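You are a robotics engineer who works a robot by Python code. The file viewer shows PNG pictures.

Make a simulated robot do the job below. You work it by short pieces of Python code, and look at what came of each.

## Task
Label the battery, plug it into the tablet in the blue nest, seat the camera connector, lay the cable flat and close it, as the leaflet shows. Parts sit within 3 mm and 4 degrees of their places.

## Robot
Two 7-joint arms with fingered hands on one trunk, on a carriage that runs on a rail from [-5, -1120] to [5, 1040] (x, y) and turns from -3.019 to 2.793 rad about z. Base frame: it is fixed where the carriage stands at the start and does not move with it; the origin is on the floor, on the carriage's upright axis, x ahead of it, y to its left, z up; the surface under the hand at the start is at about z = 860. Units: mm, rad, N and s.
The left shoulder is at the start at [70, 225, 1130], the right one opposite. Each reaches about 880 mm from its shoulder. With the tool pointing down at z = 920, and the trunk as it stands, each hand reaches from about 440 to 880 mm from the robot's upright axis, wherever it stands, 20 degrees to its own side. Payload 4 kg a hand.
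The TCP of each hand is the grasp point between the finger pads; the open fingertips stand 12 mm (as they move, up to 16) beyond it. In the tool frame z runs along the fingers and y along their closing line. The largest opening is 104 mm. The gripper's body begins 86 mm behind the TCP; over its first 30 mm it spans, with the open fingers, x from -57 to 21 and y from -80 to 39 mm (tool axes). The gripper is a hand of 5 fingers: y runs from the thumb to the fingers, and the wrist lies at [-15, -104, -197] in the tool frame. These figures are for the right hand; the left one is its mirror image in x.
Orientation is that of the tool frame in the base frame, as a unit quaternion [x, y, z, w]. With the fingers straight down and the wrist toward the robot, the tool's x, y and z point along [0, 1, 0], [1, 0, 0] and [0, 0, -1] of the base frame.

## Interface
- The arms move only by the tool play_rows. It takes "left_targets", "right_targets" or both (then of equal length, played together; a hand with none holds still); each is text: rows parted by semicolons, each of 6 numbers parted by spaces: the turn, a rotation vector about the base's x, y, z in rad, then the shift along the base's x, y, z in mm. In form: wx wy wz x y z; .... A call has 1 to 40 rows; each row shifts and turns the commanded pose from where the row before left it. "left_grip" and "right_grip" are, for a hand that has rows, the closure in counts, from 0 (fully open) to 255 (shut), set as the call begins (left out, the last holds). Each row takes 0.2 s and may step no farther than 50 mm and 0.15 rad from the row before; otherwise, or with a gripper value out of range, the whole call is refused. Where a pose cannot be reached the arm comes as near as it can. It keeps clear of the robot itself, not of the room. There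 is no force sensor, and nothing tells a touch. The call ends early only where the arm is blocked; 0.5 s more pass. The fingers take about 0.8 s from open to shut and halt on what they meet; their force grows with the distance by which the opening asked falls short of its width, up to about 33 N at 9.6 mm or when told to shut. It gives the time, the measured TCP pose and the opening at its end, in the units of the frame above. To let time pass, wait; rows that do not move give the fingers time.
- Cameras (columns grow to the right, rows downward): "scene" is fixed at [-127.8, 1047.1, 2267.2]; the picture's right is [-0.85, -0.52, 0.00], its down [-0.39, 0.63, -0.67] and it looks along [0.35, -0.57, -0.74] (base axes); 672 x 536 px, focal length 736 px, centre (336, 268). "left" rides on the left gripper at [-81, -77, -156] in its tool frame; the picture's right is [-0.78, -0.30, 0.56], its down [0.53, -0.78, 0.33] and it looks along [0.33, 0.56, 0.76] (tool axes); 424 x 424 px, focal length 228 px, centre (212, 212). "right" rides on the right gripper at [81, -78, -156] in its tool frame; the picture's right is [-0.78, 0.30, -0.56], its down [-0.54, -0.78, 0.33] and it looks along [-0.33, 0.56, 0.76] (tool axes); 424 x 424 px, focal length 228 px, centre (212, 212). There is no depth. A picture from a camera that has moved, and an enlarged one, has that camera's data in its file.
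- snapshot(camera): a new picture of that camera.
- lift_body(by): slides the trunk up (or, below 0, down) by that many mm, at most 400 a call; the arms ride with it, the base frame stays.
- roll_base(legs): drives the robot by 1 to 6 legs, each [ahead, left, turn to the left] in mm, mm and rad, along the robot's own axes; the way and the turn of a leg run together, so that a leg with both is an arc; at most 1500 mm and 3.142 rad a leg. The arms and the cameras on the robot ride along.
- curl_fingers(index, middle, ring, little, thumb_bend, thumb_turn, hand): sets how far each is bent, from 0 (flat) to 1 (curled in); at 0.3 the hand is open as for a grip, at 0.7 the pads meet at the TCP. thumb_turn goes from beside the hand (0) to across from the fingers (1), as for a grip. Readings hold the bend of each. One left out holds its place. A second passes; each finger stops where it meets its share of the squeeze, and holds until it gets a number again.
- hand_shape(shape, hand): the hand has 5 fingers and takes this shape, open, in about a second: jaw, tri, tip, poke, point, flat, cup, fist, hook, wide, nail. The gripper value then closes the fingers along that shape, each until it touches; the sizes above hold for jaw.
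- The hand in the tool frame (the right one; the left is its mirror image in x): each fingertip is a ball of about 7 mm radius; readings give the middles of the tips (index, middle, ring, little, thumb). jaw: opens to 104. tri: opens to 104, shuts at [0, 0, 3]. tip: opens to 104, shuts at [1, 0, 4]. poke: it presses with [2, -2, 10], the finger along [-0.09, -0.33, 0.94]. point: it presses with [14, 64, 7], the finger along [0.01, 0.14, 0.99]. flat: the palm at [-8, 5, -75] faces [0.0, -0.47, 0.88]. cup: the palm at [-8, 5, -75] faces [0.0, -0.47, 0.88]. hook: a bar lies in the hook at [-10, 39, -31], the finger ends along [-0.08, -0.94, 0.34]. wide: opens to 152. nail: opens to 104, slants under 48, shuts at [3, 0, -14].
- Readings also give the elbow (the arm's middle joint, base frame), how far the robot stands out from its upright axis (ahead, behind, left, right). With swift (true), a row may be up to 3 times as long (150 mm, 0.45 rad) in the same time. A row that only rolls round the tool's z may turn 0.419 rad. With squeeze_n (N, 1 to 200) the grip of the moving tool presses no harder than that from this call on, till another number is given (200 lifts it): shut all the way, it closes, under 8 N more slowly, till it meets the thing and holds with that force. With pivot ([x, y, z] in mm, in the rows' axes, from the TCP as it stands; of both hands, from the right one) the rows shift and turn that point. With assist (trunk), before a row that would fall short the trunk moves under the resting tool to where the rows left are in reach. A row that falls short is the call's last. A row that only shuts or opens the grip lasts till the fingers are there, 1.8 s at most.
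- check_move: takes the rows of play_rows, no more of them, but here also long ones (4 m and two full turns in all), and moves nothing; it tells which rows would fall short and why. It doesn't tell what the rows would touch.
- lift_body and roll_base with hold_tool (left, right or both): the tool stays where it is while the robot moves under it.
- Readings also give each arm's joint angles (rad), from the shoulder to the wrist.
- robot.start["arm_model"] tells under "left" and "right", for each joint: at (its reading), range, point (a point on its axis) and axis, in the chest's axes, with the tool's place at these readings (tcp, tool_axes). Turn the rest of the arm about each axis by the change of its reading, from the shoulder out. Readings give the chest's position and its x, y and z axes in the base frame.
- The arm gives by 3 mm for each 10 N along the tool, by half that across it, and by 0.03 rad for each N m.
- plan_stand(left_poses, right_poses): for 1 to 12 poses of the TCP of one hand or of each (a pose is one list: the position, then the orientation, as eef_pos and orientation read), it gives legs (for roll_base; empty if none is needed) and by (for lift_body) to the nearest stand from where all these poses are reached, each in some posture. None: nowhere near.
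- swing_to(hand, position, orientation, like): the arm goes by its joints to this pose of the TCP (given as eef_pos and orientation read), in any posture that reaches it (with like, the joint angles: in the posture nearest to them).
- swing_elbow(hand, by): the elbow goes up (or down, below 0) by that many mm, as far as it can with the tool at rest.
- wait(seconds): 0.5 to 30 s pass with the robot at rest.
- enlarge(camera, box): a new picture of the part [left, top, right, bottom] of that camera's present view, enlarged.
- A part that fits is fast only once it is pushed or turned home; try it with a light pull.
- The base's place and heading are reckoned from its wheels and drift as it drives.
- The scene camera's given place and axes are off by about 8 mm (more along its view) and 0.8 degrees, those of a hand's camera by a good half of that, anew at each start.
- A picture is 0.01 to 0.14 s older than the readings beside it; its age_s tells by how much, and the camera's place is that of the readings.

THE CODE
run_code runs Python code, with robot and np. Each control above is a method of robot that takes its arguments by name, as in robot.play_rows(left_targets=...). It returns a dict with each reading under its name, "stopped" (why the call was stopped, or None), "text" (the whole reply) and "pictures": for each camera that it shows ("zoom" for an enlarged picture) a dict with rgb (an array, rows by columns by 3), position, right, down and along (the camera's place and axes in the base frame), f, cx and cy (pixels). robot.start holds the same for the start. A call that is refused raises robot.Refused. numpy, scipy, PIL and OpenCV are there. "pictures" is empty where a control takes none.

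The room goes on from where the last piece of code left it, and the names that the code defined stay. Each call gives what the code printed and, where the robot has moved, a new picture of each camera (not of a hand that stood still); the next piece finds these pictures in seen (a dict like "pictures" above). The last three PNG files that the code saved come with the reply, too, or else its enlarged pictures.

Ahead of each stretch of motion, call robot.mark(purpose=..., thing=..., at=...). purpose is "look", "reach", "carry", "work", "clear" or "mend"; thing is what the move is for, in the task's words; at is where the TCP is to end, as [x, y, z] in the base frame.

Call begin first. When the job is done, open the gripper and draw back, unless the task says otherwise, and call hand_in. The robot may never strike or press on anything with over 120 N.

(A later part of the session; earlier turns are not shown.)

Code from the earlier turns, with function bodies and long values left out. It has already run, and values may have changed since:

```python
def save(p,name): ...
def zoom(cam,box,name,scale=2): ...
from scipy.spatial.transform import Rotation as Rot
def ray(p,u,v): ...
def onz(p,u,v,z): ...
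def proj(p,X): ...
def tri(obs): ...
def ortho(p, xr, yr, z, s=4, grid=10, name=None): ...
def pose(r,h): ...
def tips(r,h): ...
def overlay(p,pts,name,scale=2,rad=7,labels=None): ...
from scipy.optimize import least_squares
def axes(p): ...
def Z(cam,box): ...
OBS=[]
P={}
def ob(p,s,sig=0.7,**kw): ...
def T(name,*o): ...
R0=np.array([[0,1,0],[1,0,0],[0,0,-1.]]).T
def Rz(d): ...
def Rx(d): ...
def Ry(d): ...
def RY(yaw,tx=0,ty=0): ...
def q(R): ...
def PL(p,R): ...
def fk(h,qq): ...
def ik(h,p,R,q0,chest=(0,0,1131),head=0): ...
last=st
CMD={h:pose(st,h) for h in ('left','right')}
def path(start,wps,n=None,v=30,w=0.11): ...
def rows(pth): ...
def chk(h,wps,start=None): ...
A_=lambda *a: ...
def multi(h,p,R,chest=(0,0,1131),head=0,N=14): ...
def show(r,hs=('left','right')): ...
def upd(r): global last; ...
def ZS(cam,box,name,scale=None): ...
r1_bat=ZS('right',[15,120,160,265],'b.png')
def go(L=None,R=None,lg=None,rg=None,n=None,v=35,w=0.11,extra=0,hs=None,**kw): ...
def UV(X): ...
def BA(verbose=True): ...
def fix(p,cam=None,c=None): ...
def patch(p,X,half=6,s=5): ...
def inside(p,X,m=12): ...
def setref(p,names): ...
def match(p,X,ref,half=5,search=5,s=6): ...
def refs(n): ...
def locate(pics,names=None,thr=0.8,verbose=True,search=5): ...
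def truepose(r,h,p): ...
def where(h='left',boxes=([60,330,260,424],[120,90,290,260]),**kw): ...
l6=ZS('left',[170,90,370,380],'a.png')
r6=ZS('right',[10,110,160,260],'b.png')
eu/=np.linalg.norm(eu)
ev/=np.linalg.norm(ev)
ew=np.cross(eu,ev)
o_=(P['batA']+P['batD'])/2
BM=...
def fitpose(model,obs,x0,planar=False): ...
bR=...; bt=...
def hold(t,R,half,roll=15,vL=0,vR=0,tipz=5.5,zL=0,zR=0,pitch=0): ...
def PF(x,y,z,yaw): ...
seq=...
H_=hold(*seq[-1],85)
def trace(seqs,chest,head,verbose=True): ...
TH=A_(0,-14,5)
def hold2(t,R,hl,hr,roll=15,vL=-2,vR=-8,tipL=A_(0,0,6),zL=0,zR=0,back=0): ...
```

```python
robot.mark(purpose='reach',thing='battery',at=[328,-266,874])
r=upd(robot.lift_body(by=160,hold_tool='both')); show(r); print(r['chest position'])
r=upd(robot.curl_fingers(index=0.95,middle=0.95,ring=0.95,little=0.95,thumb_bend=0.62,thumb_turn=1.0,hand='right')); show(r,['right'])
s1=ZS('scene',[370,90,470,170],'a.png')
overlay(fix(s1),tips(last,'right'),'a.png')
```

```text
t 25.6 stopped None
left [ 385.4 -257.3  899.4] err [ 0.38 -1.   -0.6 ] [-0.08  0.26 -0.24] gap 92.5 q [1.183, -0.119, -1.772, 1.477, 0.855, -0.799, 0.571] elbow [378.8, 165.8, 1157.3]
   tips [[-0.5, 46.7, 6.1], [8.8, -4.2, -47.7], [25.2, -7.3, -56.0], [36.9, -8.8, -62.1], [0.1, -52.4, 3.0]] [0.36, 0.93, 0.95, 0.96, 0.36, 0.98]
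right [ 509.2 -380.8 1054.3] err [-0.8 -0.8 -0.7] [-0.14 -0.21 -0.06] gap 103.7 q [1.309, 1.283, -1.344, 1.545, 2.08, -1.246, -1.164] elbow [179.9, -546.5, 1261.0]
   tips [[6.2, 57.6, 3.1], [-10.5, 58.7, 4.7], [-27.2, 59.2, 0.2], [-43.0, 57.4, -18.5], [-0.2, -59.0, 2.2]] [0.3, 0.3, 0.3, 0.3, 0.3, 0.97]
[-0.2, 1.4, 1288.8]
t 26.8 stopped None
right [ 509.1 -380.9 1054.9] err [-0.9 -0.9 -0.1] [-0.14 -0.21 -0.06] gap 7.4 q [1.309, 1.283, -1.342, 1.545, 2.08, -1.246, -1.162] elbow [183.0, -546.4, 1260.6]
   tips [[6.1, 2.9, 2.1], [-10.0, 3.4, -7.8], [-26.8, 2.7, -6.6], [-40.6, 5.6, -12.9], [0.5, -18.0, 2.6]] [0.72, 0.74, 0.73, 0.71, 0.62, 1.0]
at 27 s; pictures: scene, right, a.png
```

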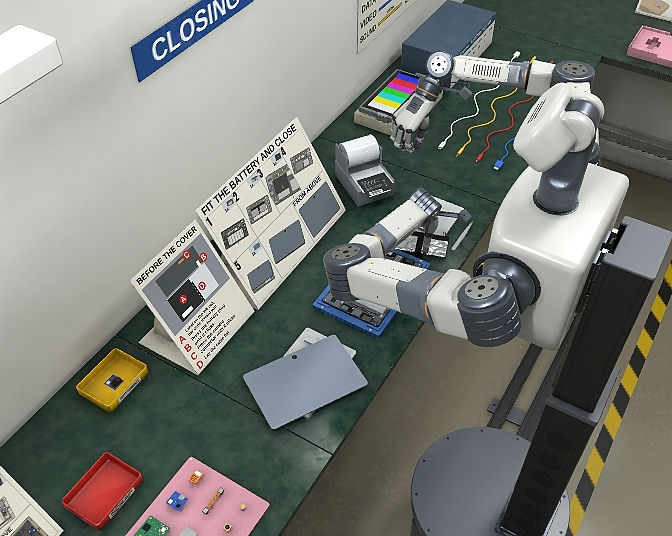

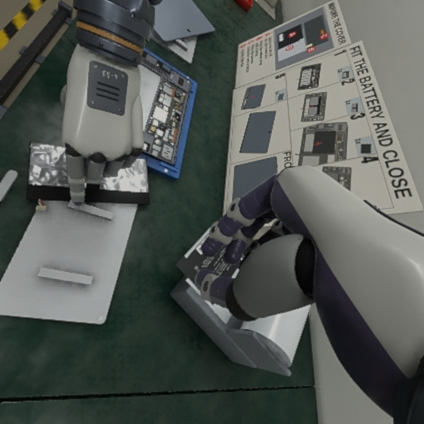

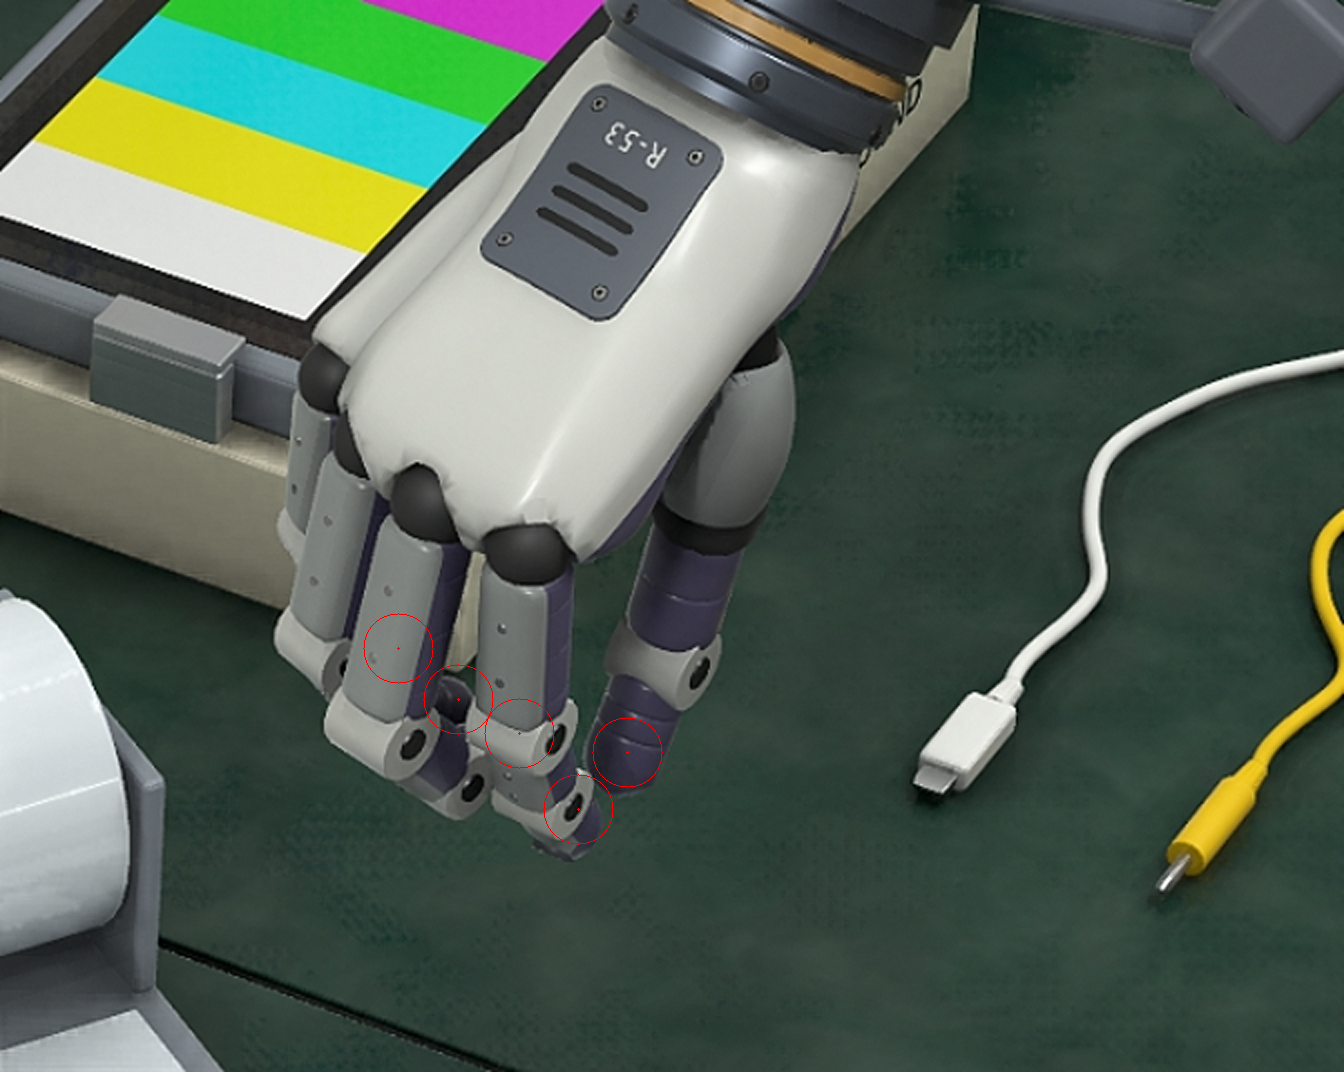

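```python
r=upd(robot.hand_shape(shape='fist',hand='right')); show(r,['right'])
r=upd(robot.curl_fingers(thumb_bend=0.58,thumb_turn=1.0,hand='right')); show(r,['right'])
s1=ZS('scene',[370,90,470,170],'a.png')
overlay(fix(s1),tips(last,'right'),'a.png')
```

```text
t 28.4 stopped None
right [ 509.1 -380.9 1055. ] err [-0.9 -0.9  0. ] [-0.14 -0.21 -0.06] gap 0.1 q [1.309, 1.283, -1.342, 1.545, 2.08, -1.246, -1.162] elbow [183.0, -546.4, 1260.6]
   tips [[5.8, -6.5, -53.7], [-9.5, -6.6, -51.8], [-25.1, -10.2, -60.0], [-36.6, -11.4, -59.4], [21.3, 21.0, -19.9]] [0.97, 0.97, 0.98, 0.95, 0.88, 0.63]
t 29.4 stopped None
right [ 509.1 -380.8 1055. ] err [-0.9 -0.8  0. ] [-0.14 -0.21 -0.06] gap 47.8 q [1.309, 1.283, -1.342, 1.545, 2.08, -1.246, -1.162] elbow [183.0, -546.4, 1260.6]
   tips [[6.0, -6.0, -57.4], [-10.4, -7.1, -57.0], [-25.8, -9.6, -62.3], [-35.6, -11.2, -63.6], [0.1, -22.6, 2.1]] [1.0, 1.0, 0.99, 0.98, 0.37, 0.98]
at 29 s; pictures: scene, right, a.png
```

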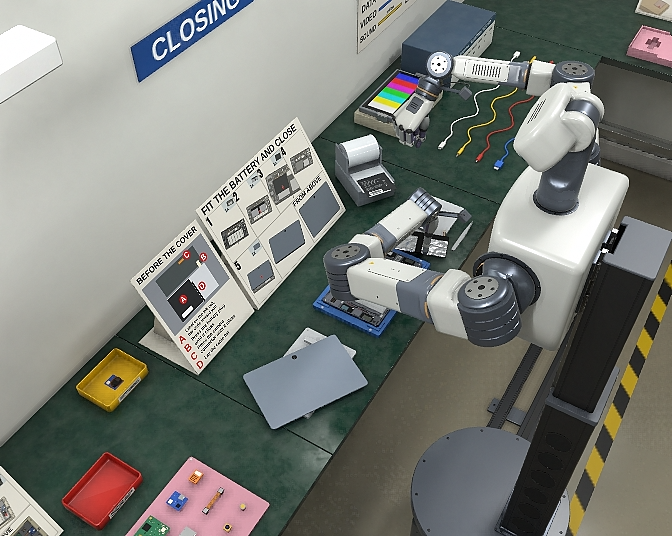

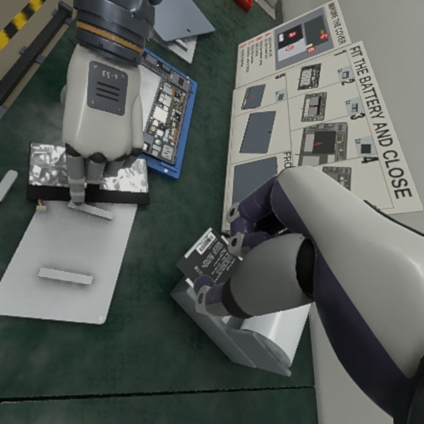

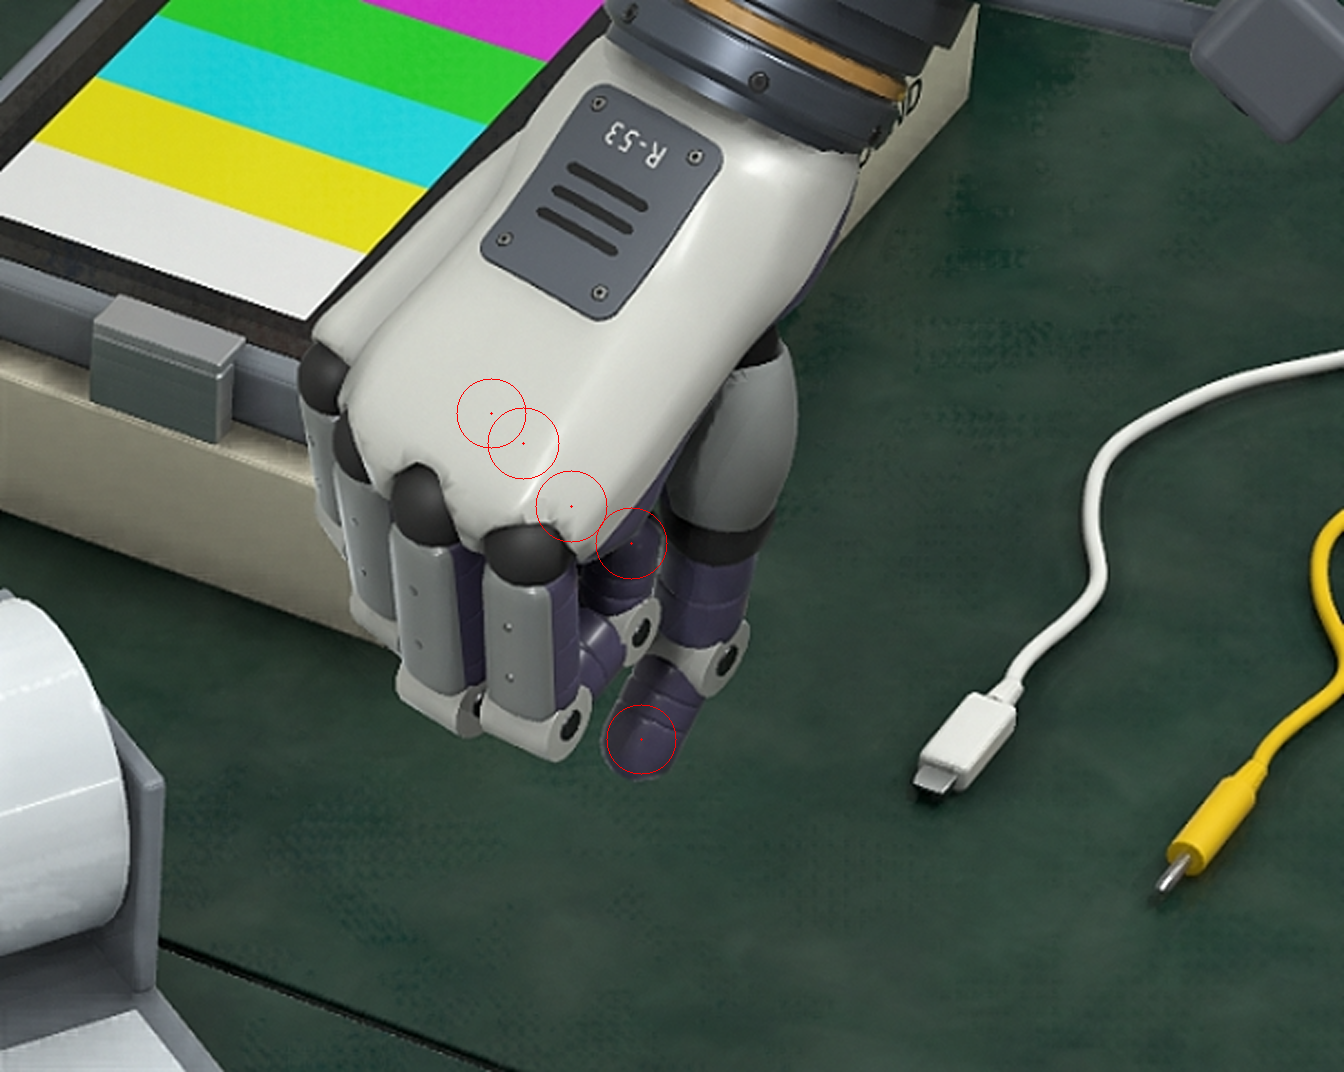

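```python
TH=A_(0.1,-22.6,2.1); TL=A_(0.2,0,5.5)
def hold2(t,R,hl,hr,roll=15,vL=2,vR=-4,zL=0,zR=0,off=15):
    B=R@Rz(90); RL=B@Rx(-roll)@R0; RR=B@Rz(90+off)@R0
    return {'left':(t+R@A_(-hl,vL,zL)-RL@TL,RL),'right':(t+R@A_(hr,vR,zR)-RR@TH,RR)}
B0=(A_(407.2,-248.55,870),Rz(-162.03))
Hh=hold2(*B0,90,90,zL=1+18,zR=-1+18)
Lw=[(A_(440,-240,915),Hh['left'][1]),(Hh['left'][0]+[0,0,12],Hh['left'][1],20),(Hh['left'][0],Hh['left'][1],10)]
Rw=[(A_(410,-365,1010),RY(55)),(Hh['right'][0]+[0,-12,50],Hh['right'][1],25),(Hh['right'][0],Hh['right'][1],14)]
print(Hh['left'][0],Hh['right'][0])
pl=path(CMD['left'],Lw,9); pl+=[pl[-1]]*5; pr=path(CMD['right'],Rw,14)
print(robot.check_move(left_targets=rows(pl),right_targets=rows(pr))['text'])
```

```text
[ 494.6  -222.31  894.36] [ 339.37 -260.3   889.1 ]
every row is in reach
left fingertips at the last pose, as now bent (base frame): [[508.0, -267.0, 888.0], [514.0, -212.0, 938.0], [529.0, -204.0, 941.0], [541.0, -198.0, 944.0], [478.0, -173.0, 891.0]]
right fingertips at the last pose, as now bent (base frame): [[331.0, -259.0, 947.0], [339.0, -272.0, 946.0], [345.0, -287.0, 951.0], [350.0, -296.0, 953.0], [320.0, -273.0, 887.0]]
at 29 s; pictures: scene
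```

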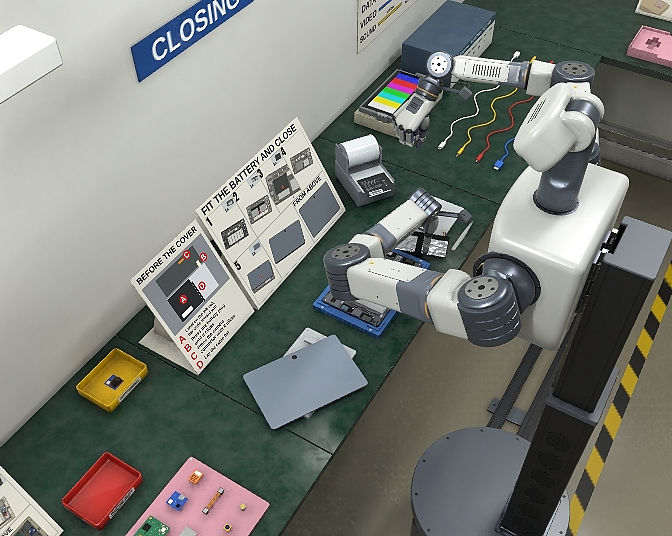

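```python
def play(pl=None,pr=None,lg=None,rg=None,**kw):
    args=dict(kw); hs=[]
    if pl is not None and pr is not None:
        n=max(len(pl),len(pr)); pl=pl+[pl[-1]]*(n-len(pl)); pr=pr+[pr[-1]]*(n-len(pr))
    for h,p in (('left',pl),('right',pr)):
        if p is not None: args[h+'_targets']=rows(p); hs.append((h,p))
    if lg is not None: args['left_grip']=int(lg)
    if rg is not None: args['right_grip']=int(rg)
    r=upd(robot.play_rows(**args))
    for h,p in hs: CMD[h]=p[-1]
    show(r,[h for h,_ in hs])
    if r['stopped']: print(r['text'])
    return r
r=play(pl,pr,lg=208)
bv=Rz(-162.03)[:2,1]; bu=Rz(-162.03)[:2,0]; bc=A_(407.2,-248.55)
def ctips(h): return CMD[h][0]+np.array(last[h+'_fingertips'])@CMD[h][1].T
print([UV(x) for x in ctips('left')[[0,4]]],UV(ctips('right')[4]))
l7=ZS('left',[150,140,400,390],'a.png'); r7=ZS('right',[30,120,280,370],'b.png')
```

```text
t 32.5 stopped None
left [ 495.3 -222.3  892.9] err [ 0.7   0.01 -1.46] [ 0.02 -0.11 -0.33] gap 17.7 q [1.119, -0.099, -1.539, 0.991, 1.562, -0.801, -0.251] elbow [374.3, 172.0, 1146.6]
   tips [[-0.4, 15.9, 3.9], [9.3, -4.2, -46.7], [25.4, -6.6, -55.2], [35.9, -6.6, -62.0], [-0.6, -17.1, 2.6]] [0.62, 0.93, 0.95, 0.96, 0.63, 1.0]
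right [ 339.5 -259.5  889.3] err [0.13 0.8  0.2 ] [-0.05 -0.1   0.06] gap 47.8 q [0.85, 1.457, -1.676, 2.33, 0.321, -0.557, 0.888] elbow [110.1, -562.2, 1251.3]
   tips [[6.0, -6.0, -57.4], [-10.4, -7.1, -57.0], [-25.8, -9.6, -62.3], [-35.6, -11.2, -63.6], [0.3, -24.1, 1.3]] [1.0, 1.0, 0.99, 0.98, 0.36, 0.98]
[array([-89.83,  17.9 , 890.7 ]), array([-89.98, -15.1 , 892.01])] [ 91.5  -3.8 887.8]
at 33 s; pictures: scene, right, left, a.png, b.png
```

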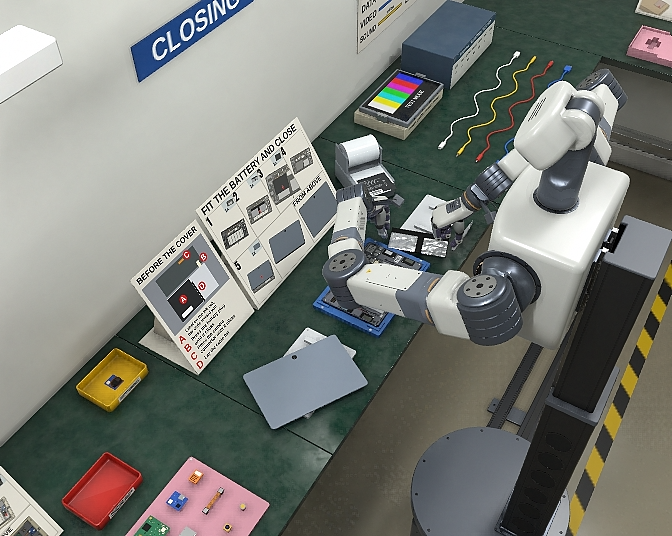

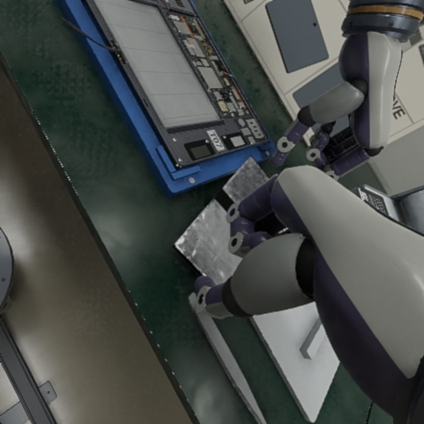

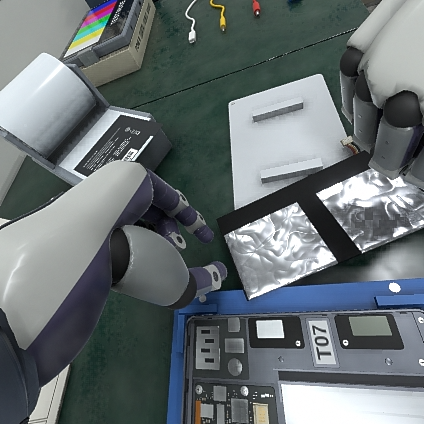

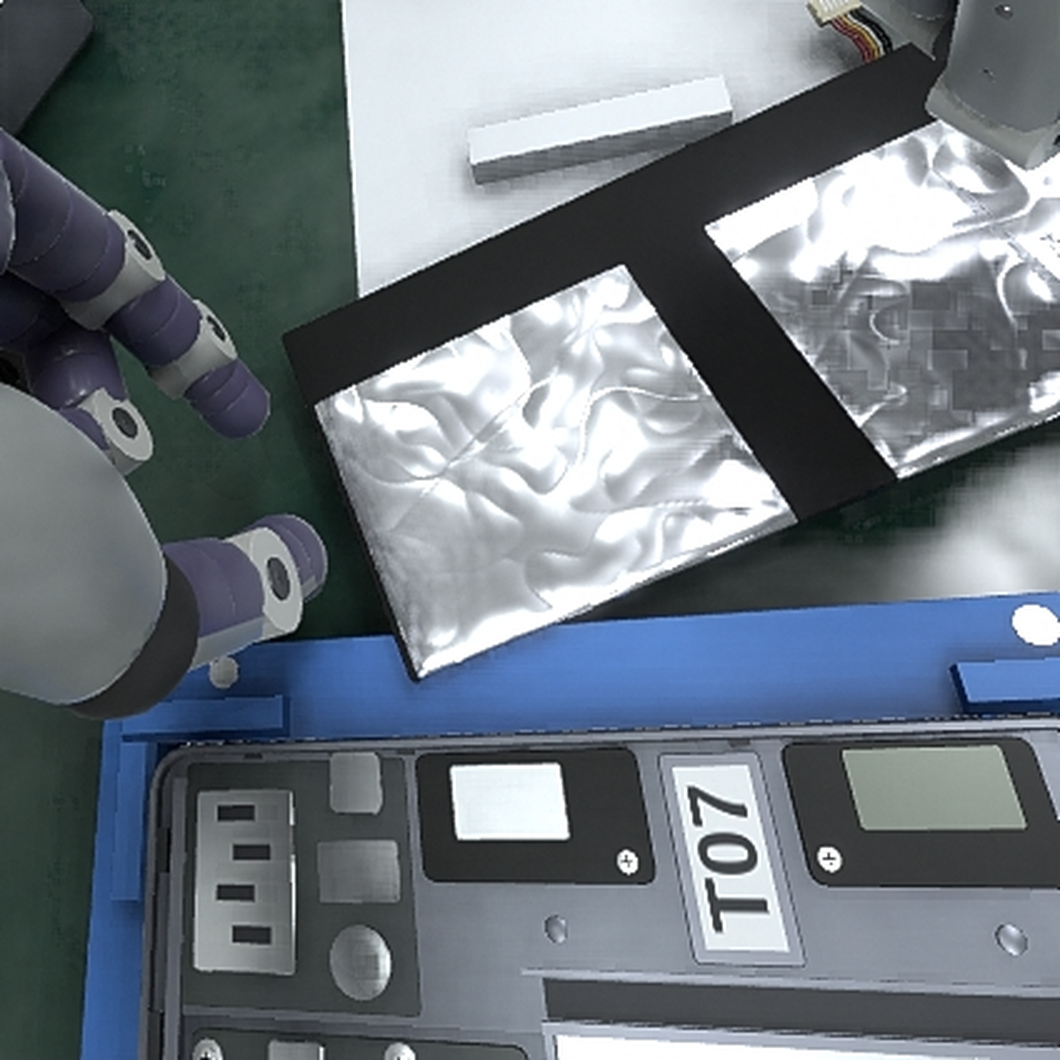

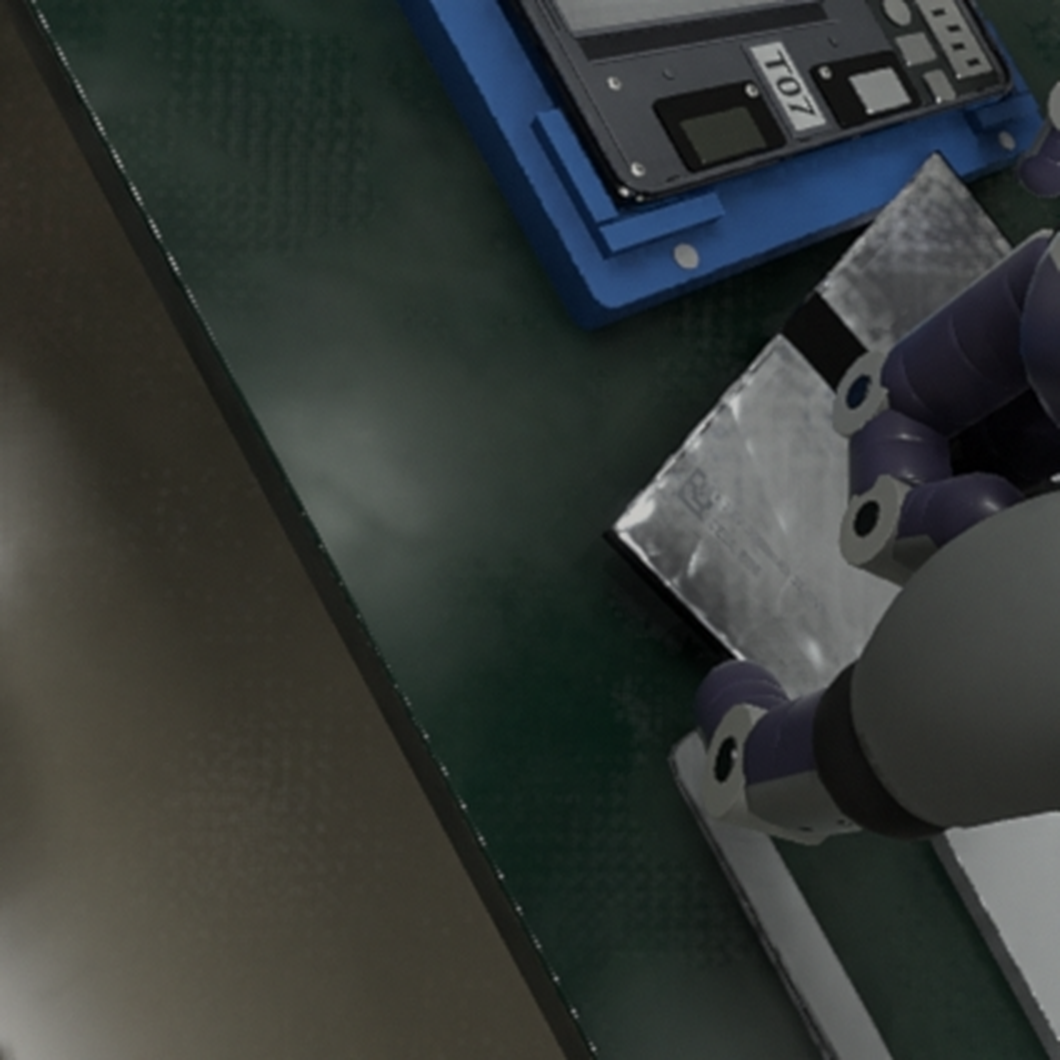

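```python
ob(l7,2.5,0.6,ndotFR=(223,671),ndotNR=(1036,624),scrD=(627,861),scrC=(829,859),disc=(360,961),bar2d=(468,130),bar2c=(724,75),bar2a=(473,166),bar2b=(733,111),batA3=(282,336),batB3=(910,42),c1in3=(625,265),c2in3=(705,226),c1near3=(795,518),c2near3=(897,472))
ob(r7,2.5,0.6,ndotNR=(686,256),ndotFR=(1006,141),scrA=(637,169),scrB=(614,83),scrC=(752,90),scrD=(825,72),disc=(897,12),c1near3=(817,289),c2near3=(779,336))
ob(r6,2.5,0.6,batA3=(991,660),batB3=(116,629),c1in3=(638,560),bar2c=(413,681),bar2a=(736,730),bar2d=(717,774))
ob(l6,2.5,0.6,batB3=(491,380),c2in3=(312,567),c1in3=(259,600),ndotNR=(443,926),sdot=(163,209),ndotFR=(10,915),bar2c=(336,435),bar2b=(337,469))
ZK={'sdot':(864.5,0.8)}
BA(['scrFR','scrFL','lab1','lab3','lab4','sdot','ndotNR','batA3','batB3','c1near3','c2near3','c1in3'])
for h,p,ii in (('left',l7,[0,4]),('right',r7,[4])):
    t,R=truepose(last,h,p); print(h,t-CMD[h][0],np.degrees(Rot.from_matrix(R@CMD[h][1].T).as_rotvec()),[UV(x) for x in (t+np.array(last[h+'_fingertips'])@R.T)[ii]])
print([UV(P[n]) for n in ('batA3','batB3','c1near3','c2near3')])
s2=ZS('scene',[365,195,477,285],'a.png'); overlay(fix(s2),list(ctips('left')[[0,4]])+[ctips('right')[4]],'a.png')
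```

```text
scene [ 0.7  -0.09  0.44] [-0.64  1.02 -1.66] sd [0.09 0.11 0.1 ] [3.48 3.05 3.2 ]
left [-0.42  0.13 -0.25] [3.28 2.33 3.45] sd [0.15 0.13 0.12] [0.77 0.78 0.86]
right [ 0.1  -0.68 -0.03] [-1.73 -0.23  6.91] sd [0.13 0.13 0.14] [0.89 0.85 0.95]
batA3 [ 493.29 -261.69  872.63] [0.73 0.75 1.05]
batB3 [ 346.72 -310.79  866.22] [0.79 0.85 1.13]
c1in3 [ 418.53 -266.12  870.69] [0.7  0.7  0.96]
c1near3 [ 400.18 -209.02  873.94] [0.66 0.67 1.  ]
c2near3 [ 382.63 -215.34  873.28] [0.66 0.68 1.  ]
lab1 [ 648.66 -330.73  919.47] [0.81 0.83 0.86]
lab3 [ 534.79 -360.01  919.04] [0.74 0.74 0.83]
lab4 [ 583.86 -287.05  919.02] [0.71 0.73 0.85]
ndotNR [ 370.8  -189.54  872.31] [0.63 0.63 0.87]
scrFL [508.18  12.84 876.32] [0.72 0.72 0.9 ]
scrFR [ 507.23 -130.21  876.36] [0.65 0.66 0.89]
sdot [ 469.67 -433.5   865.52] [0.85 0.83 0.83]
cost 125.97715787587617 784 [('bar2c', 'left', [0.1, -1.2]), ('batB3', 'left', [10.0, -1.8]), ('batB3', 'right', [1.4, 1.3]), ('batB3', 'left', [0.5, 1.7])]
left [ 1.02  0.44 -1.47] [-0.02 -0.03 -0.36] [array([-90.84,  17.78, 889.24]), array([-91.19, -15.21, 890.53])]
right [0.75 0.4  0.6 ] [-0.13 -0.15  0.16] [array([ 90.64,  -3.89, 888.38])]
[array([-77.83,  39.06, 872.63]), array([ 76.73,  40.54, 866.22]), array([ -5.51, -39.77, 873.94]), array([ 13.13, -39.17, 873.28])]
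at 33 s; pictures: a.png
```

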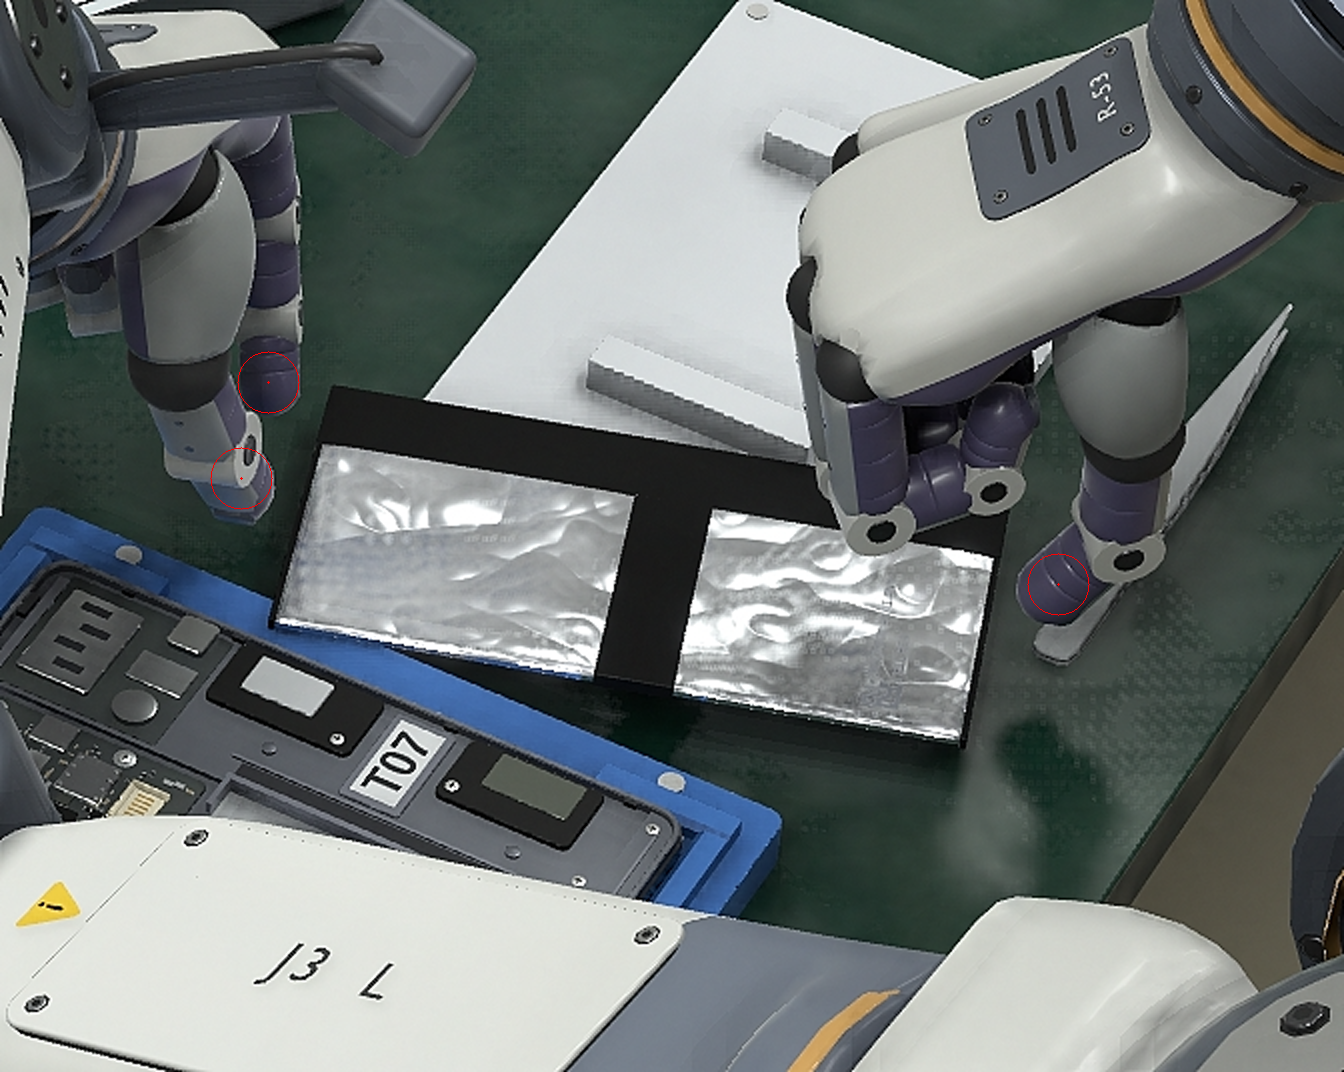

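```python
OBS[:]=[o for o in OBS if not(o[0]=='batB3' and o[1] is l7)]
TH=A_(0.2,-23.4,1.7); TL=A_(-0.5,-0.6,3.3)
robot.mark(purpose='reach',thing='battery',at=[486,-224,876])
a=hold2(*B0,89,90,zL=2.6,zR=-1.2); b=hold2(*B0,80.7,82.8,zL=2.4,zR=-1.2)
pl=path(CMD['left'],[a['left']],4)+path(a['left'],[b['left']],5)[1:]
pr=path(CMD['right'],[a['right']],4)+path(a['right'],[b['right']],5)[1:]
r=play(pl,pr)
l8=ZS('left',[160,170,310,320],'a.png'); r8=ZS('right',[140,200,260,320],'b.png')
s2=ZS('scene',[365,195,477,285],'c.png')
```

```text
t 34.8 stopped None
left [ 486.3 -225.1  875.3] err [ 0.26  0.61 -0.16] [-0.08 -0.24 -0.32] gap 17.8 q [1.084, -0.11, -1.548, 0.976, 1.541, -0.777, -0.258] elbow [365.7, 167.6, 1136.1]
   tips [[-0.4, 15.9, 3.9], [9.3, -4.2, -46.7], [25.4, -6.6, -55.2], [35.9, -6.6, -62.0], [-0.6, -17.1, 2.6]] [0.62, 0.93, 0.95, 0.96, 0.63, 1.0]
right [ 346.5 -258.3  869.9] err [-0.45 -0.58 -0.6 ] [-0.21 -0.15  0.06] gap 51.0 q [0.819, 1.405, -1.674, 2.272, 0.271, -0.545, 0.923] elbow [121.6, -554.0, 1238.9]
   tips [[6.0, -6.0, -57.4], [-10.4, -7.1, -57.0], [-25.8, -9.6, -62.3], [-35.6, -11.2, -63.6], [11.3, -33.7, 2.3]] [1.0, 1.0, 0.99, 0.98, 0.43, 0.98]
at 35 s; pictures: scene, right, left, a.png, b.png, c.png
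```

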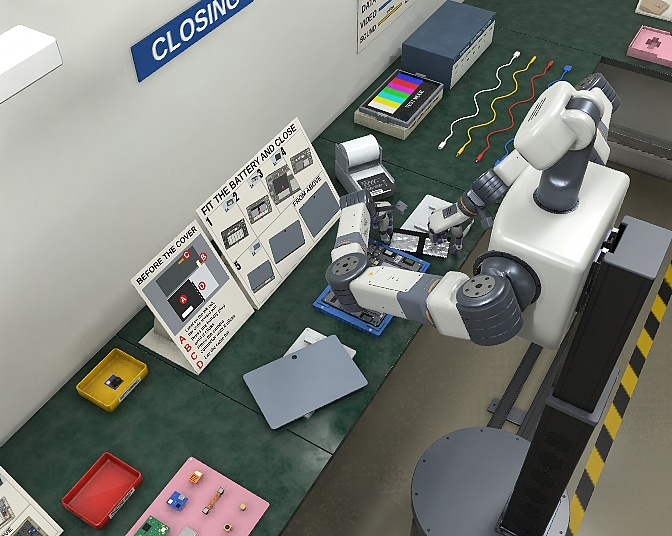

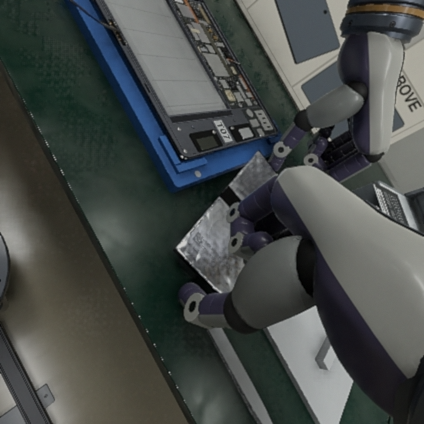

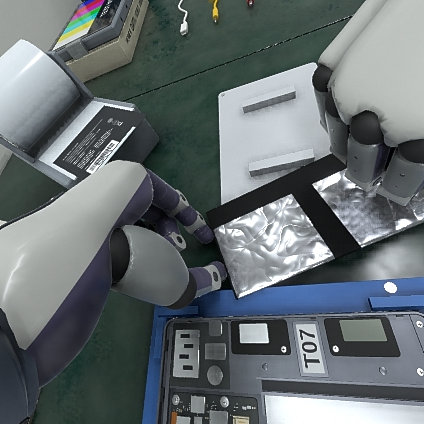

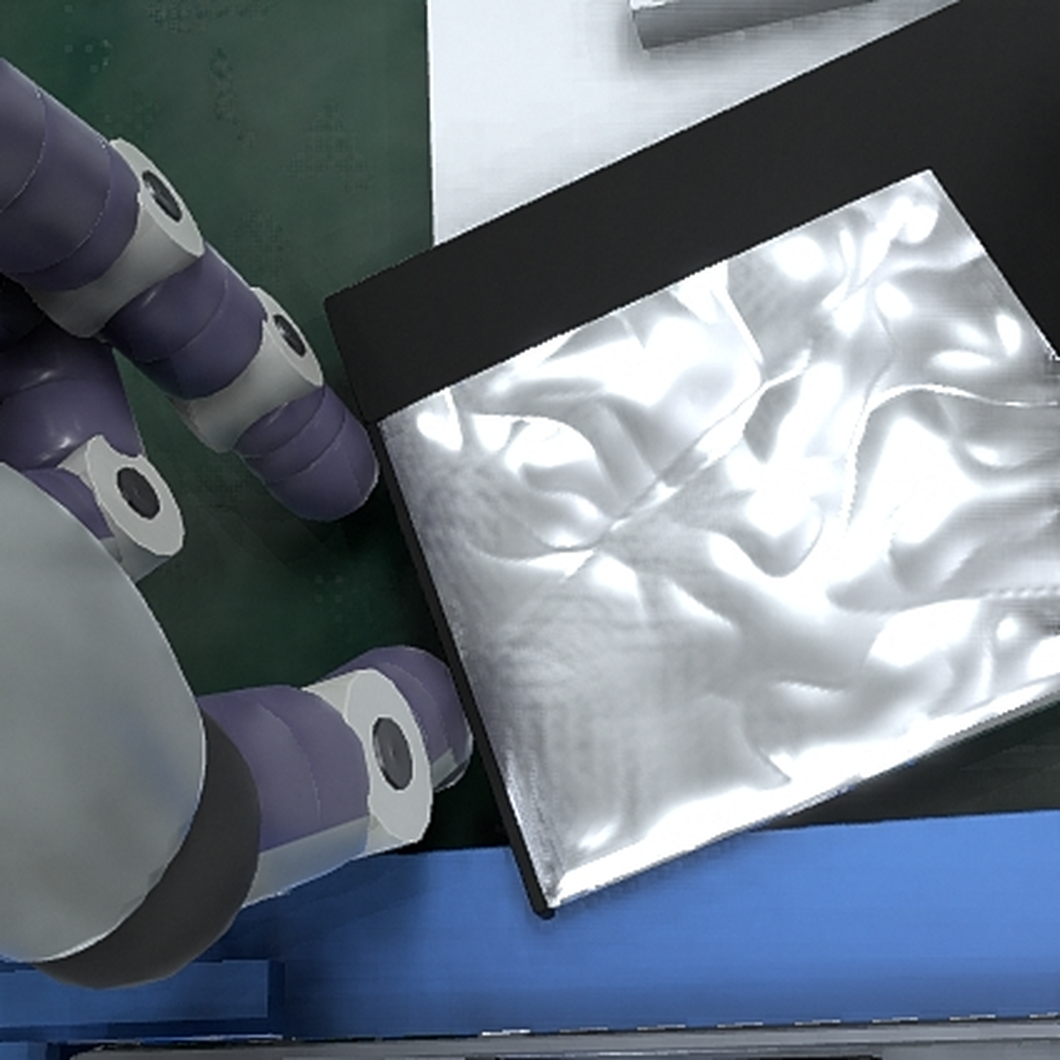

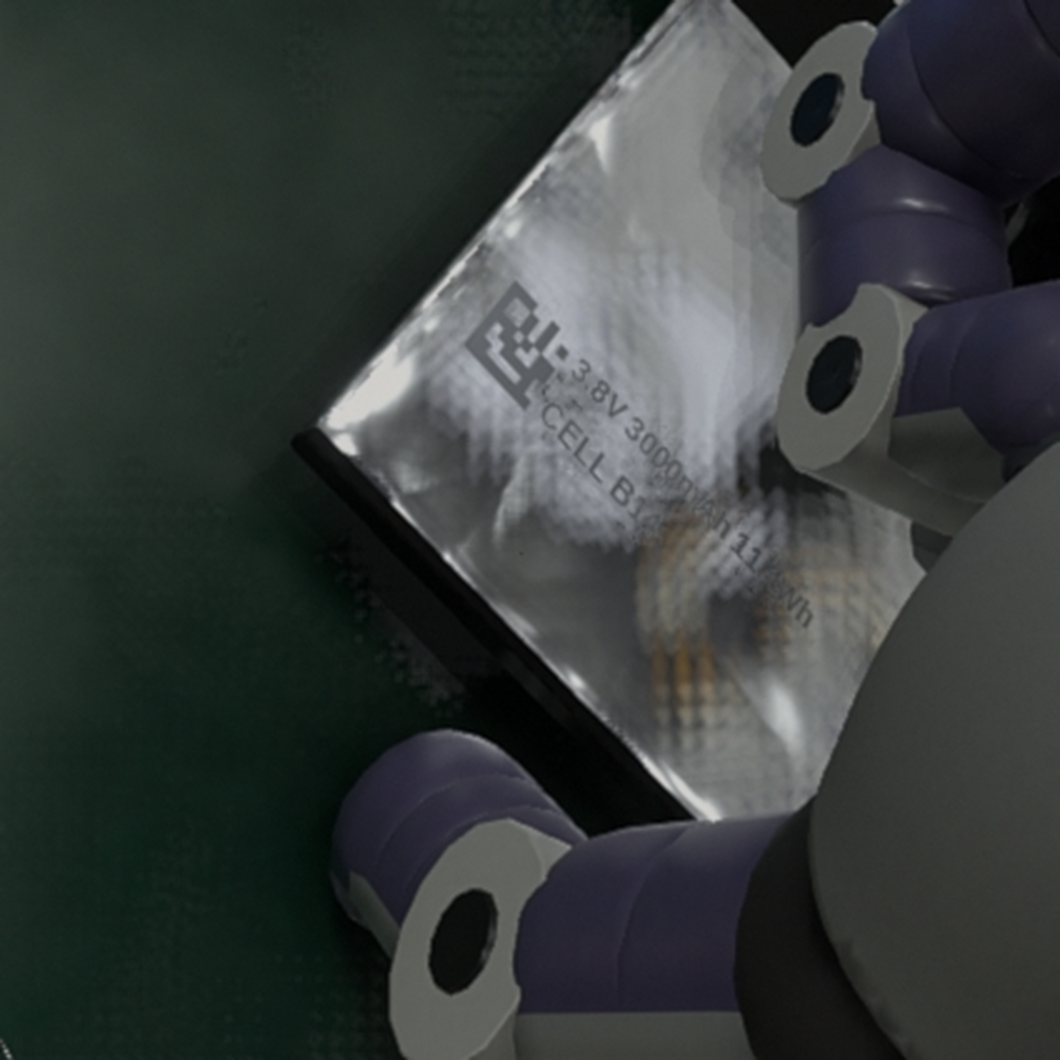

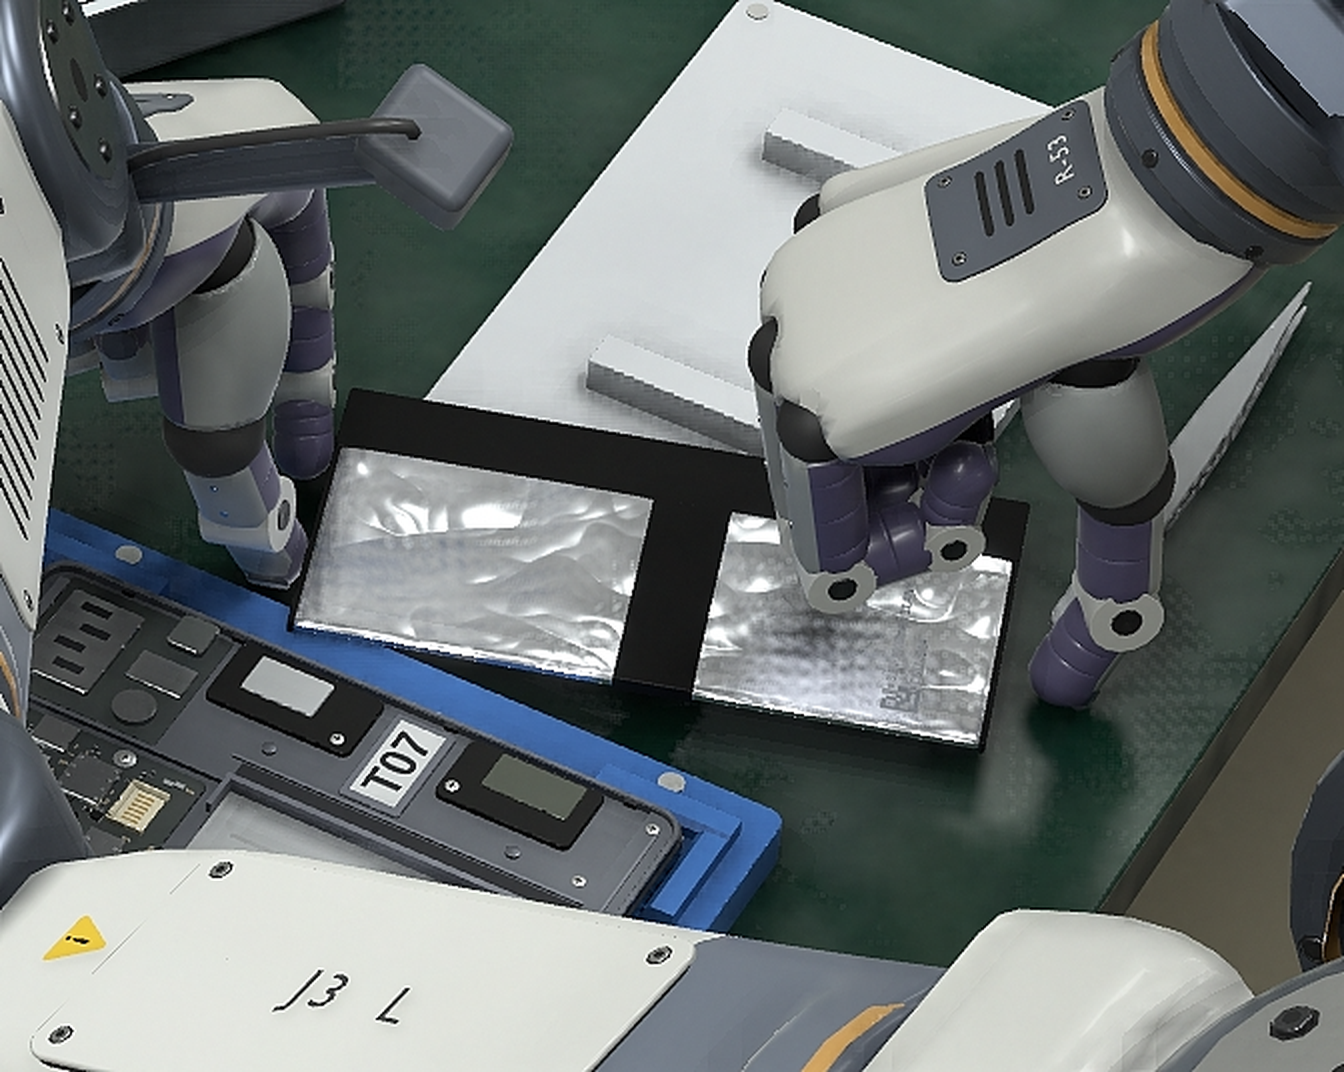

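```python
robot.mark(purpose='mend',thing='battery',at=(CMD['right'][0]+[0,0,3]).tolist())
r=go(R=[(CMD['right'][0]+[0,0,3],CMD['right'][1])],n=3,hs=['left','right'])
print([UV(x) for x in ctips('left')[[0,4]]],UV(ctips('right')[4]))
r8=ZS('right',[140,200,260,320],'b.png')
s2=ZS('scene',[365,195,477,285],'c.png')
```

```text
rows 3
t 35.7 stopped None
left [ 486.4 -225.   875.3] err [ 0.36  0.71 -0.16] [-0.09 -0.13 -0.32] gap 17.8 q [1.084, -0.112, -1.546, 0.974, 1.541, -0.778, -0.26] elbow [367.1, 166.1, 1134.0]
   tips [[-0.4, 15.9, 3.9], [9.3, -4.2, -46.7], [25.4, -6.6, -55.2], [35.9, -6.6, -62.0], [0.1, -18.2, 2.9]] [0.62, 0.93, 0.95, 0.96, 0.63, 1.0]
right [ 347.1 -257.6  875. ] err [0.15 0.12 1.5 ] [-0.21 -0.15  0.06] gap 50.3 q [0.826, 1.414, -1.67, 2.281, 0.286, -0.546, 0.913] elbow [122.5, -558.5, 1242.1]
   tips [[6.0, -6.0, -57.4], [-10.4, -7.1, -57.0], [-25.8, -9.6, -62.3], [-35.6, -11.2, -63.6], [6.4, -34.4, 1.6]] [1.0, 1.0, 0.99, 0.98, 0.44, 1.0]
[array([-80.64,  18.5 , 871.79]), array([-81.38, -15.6 , 872.63])] [ 95.03  -7.14 871.9 ]
at 36 s; pictures: scene, right, b.png, c.png
```

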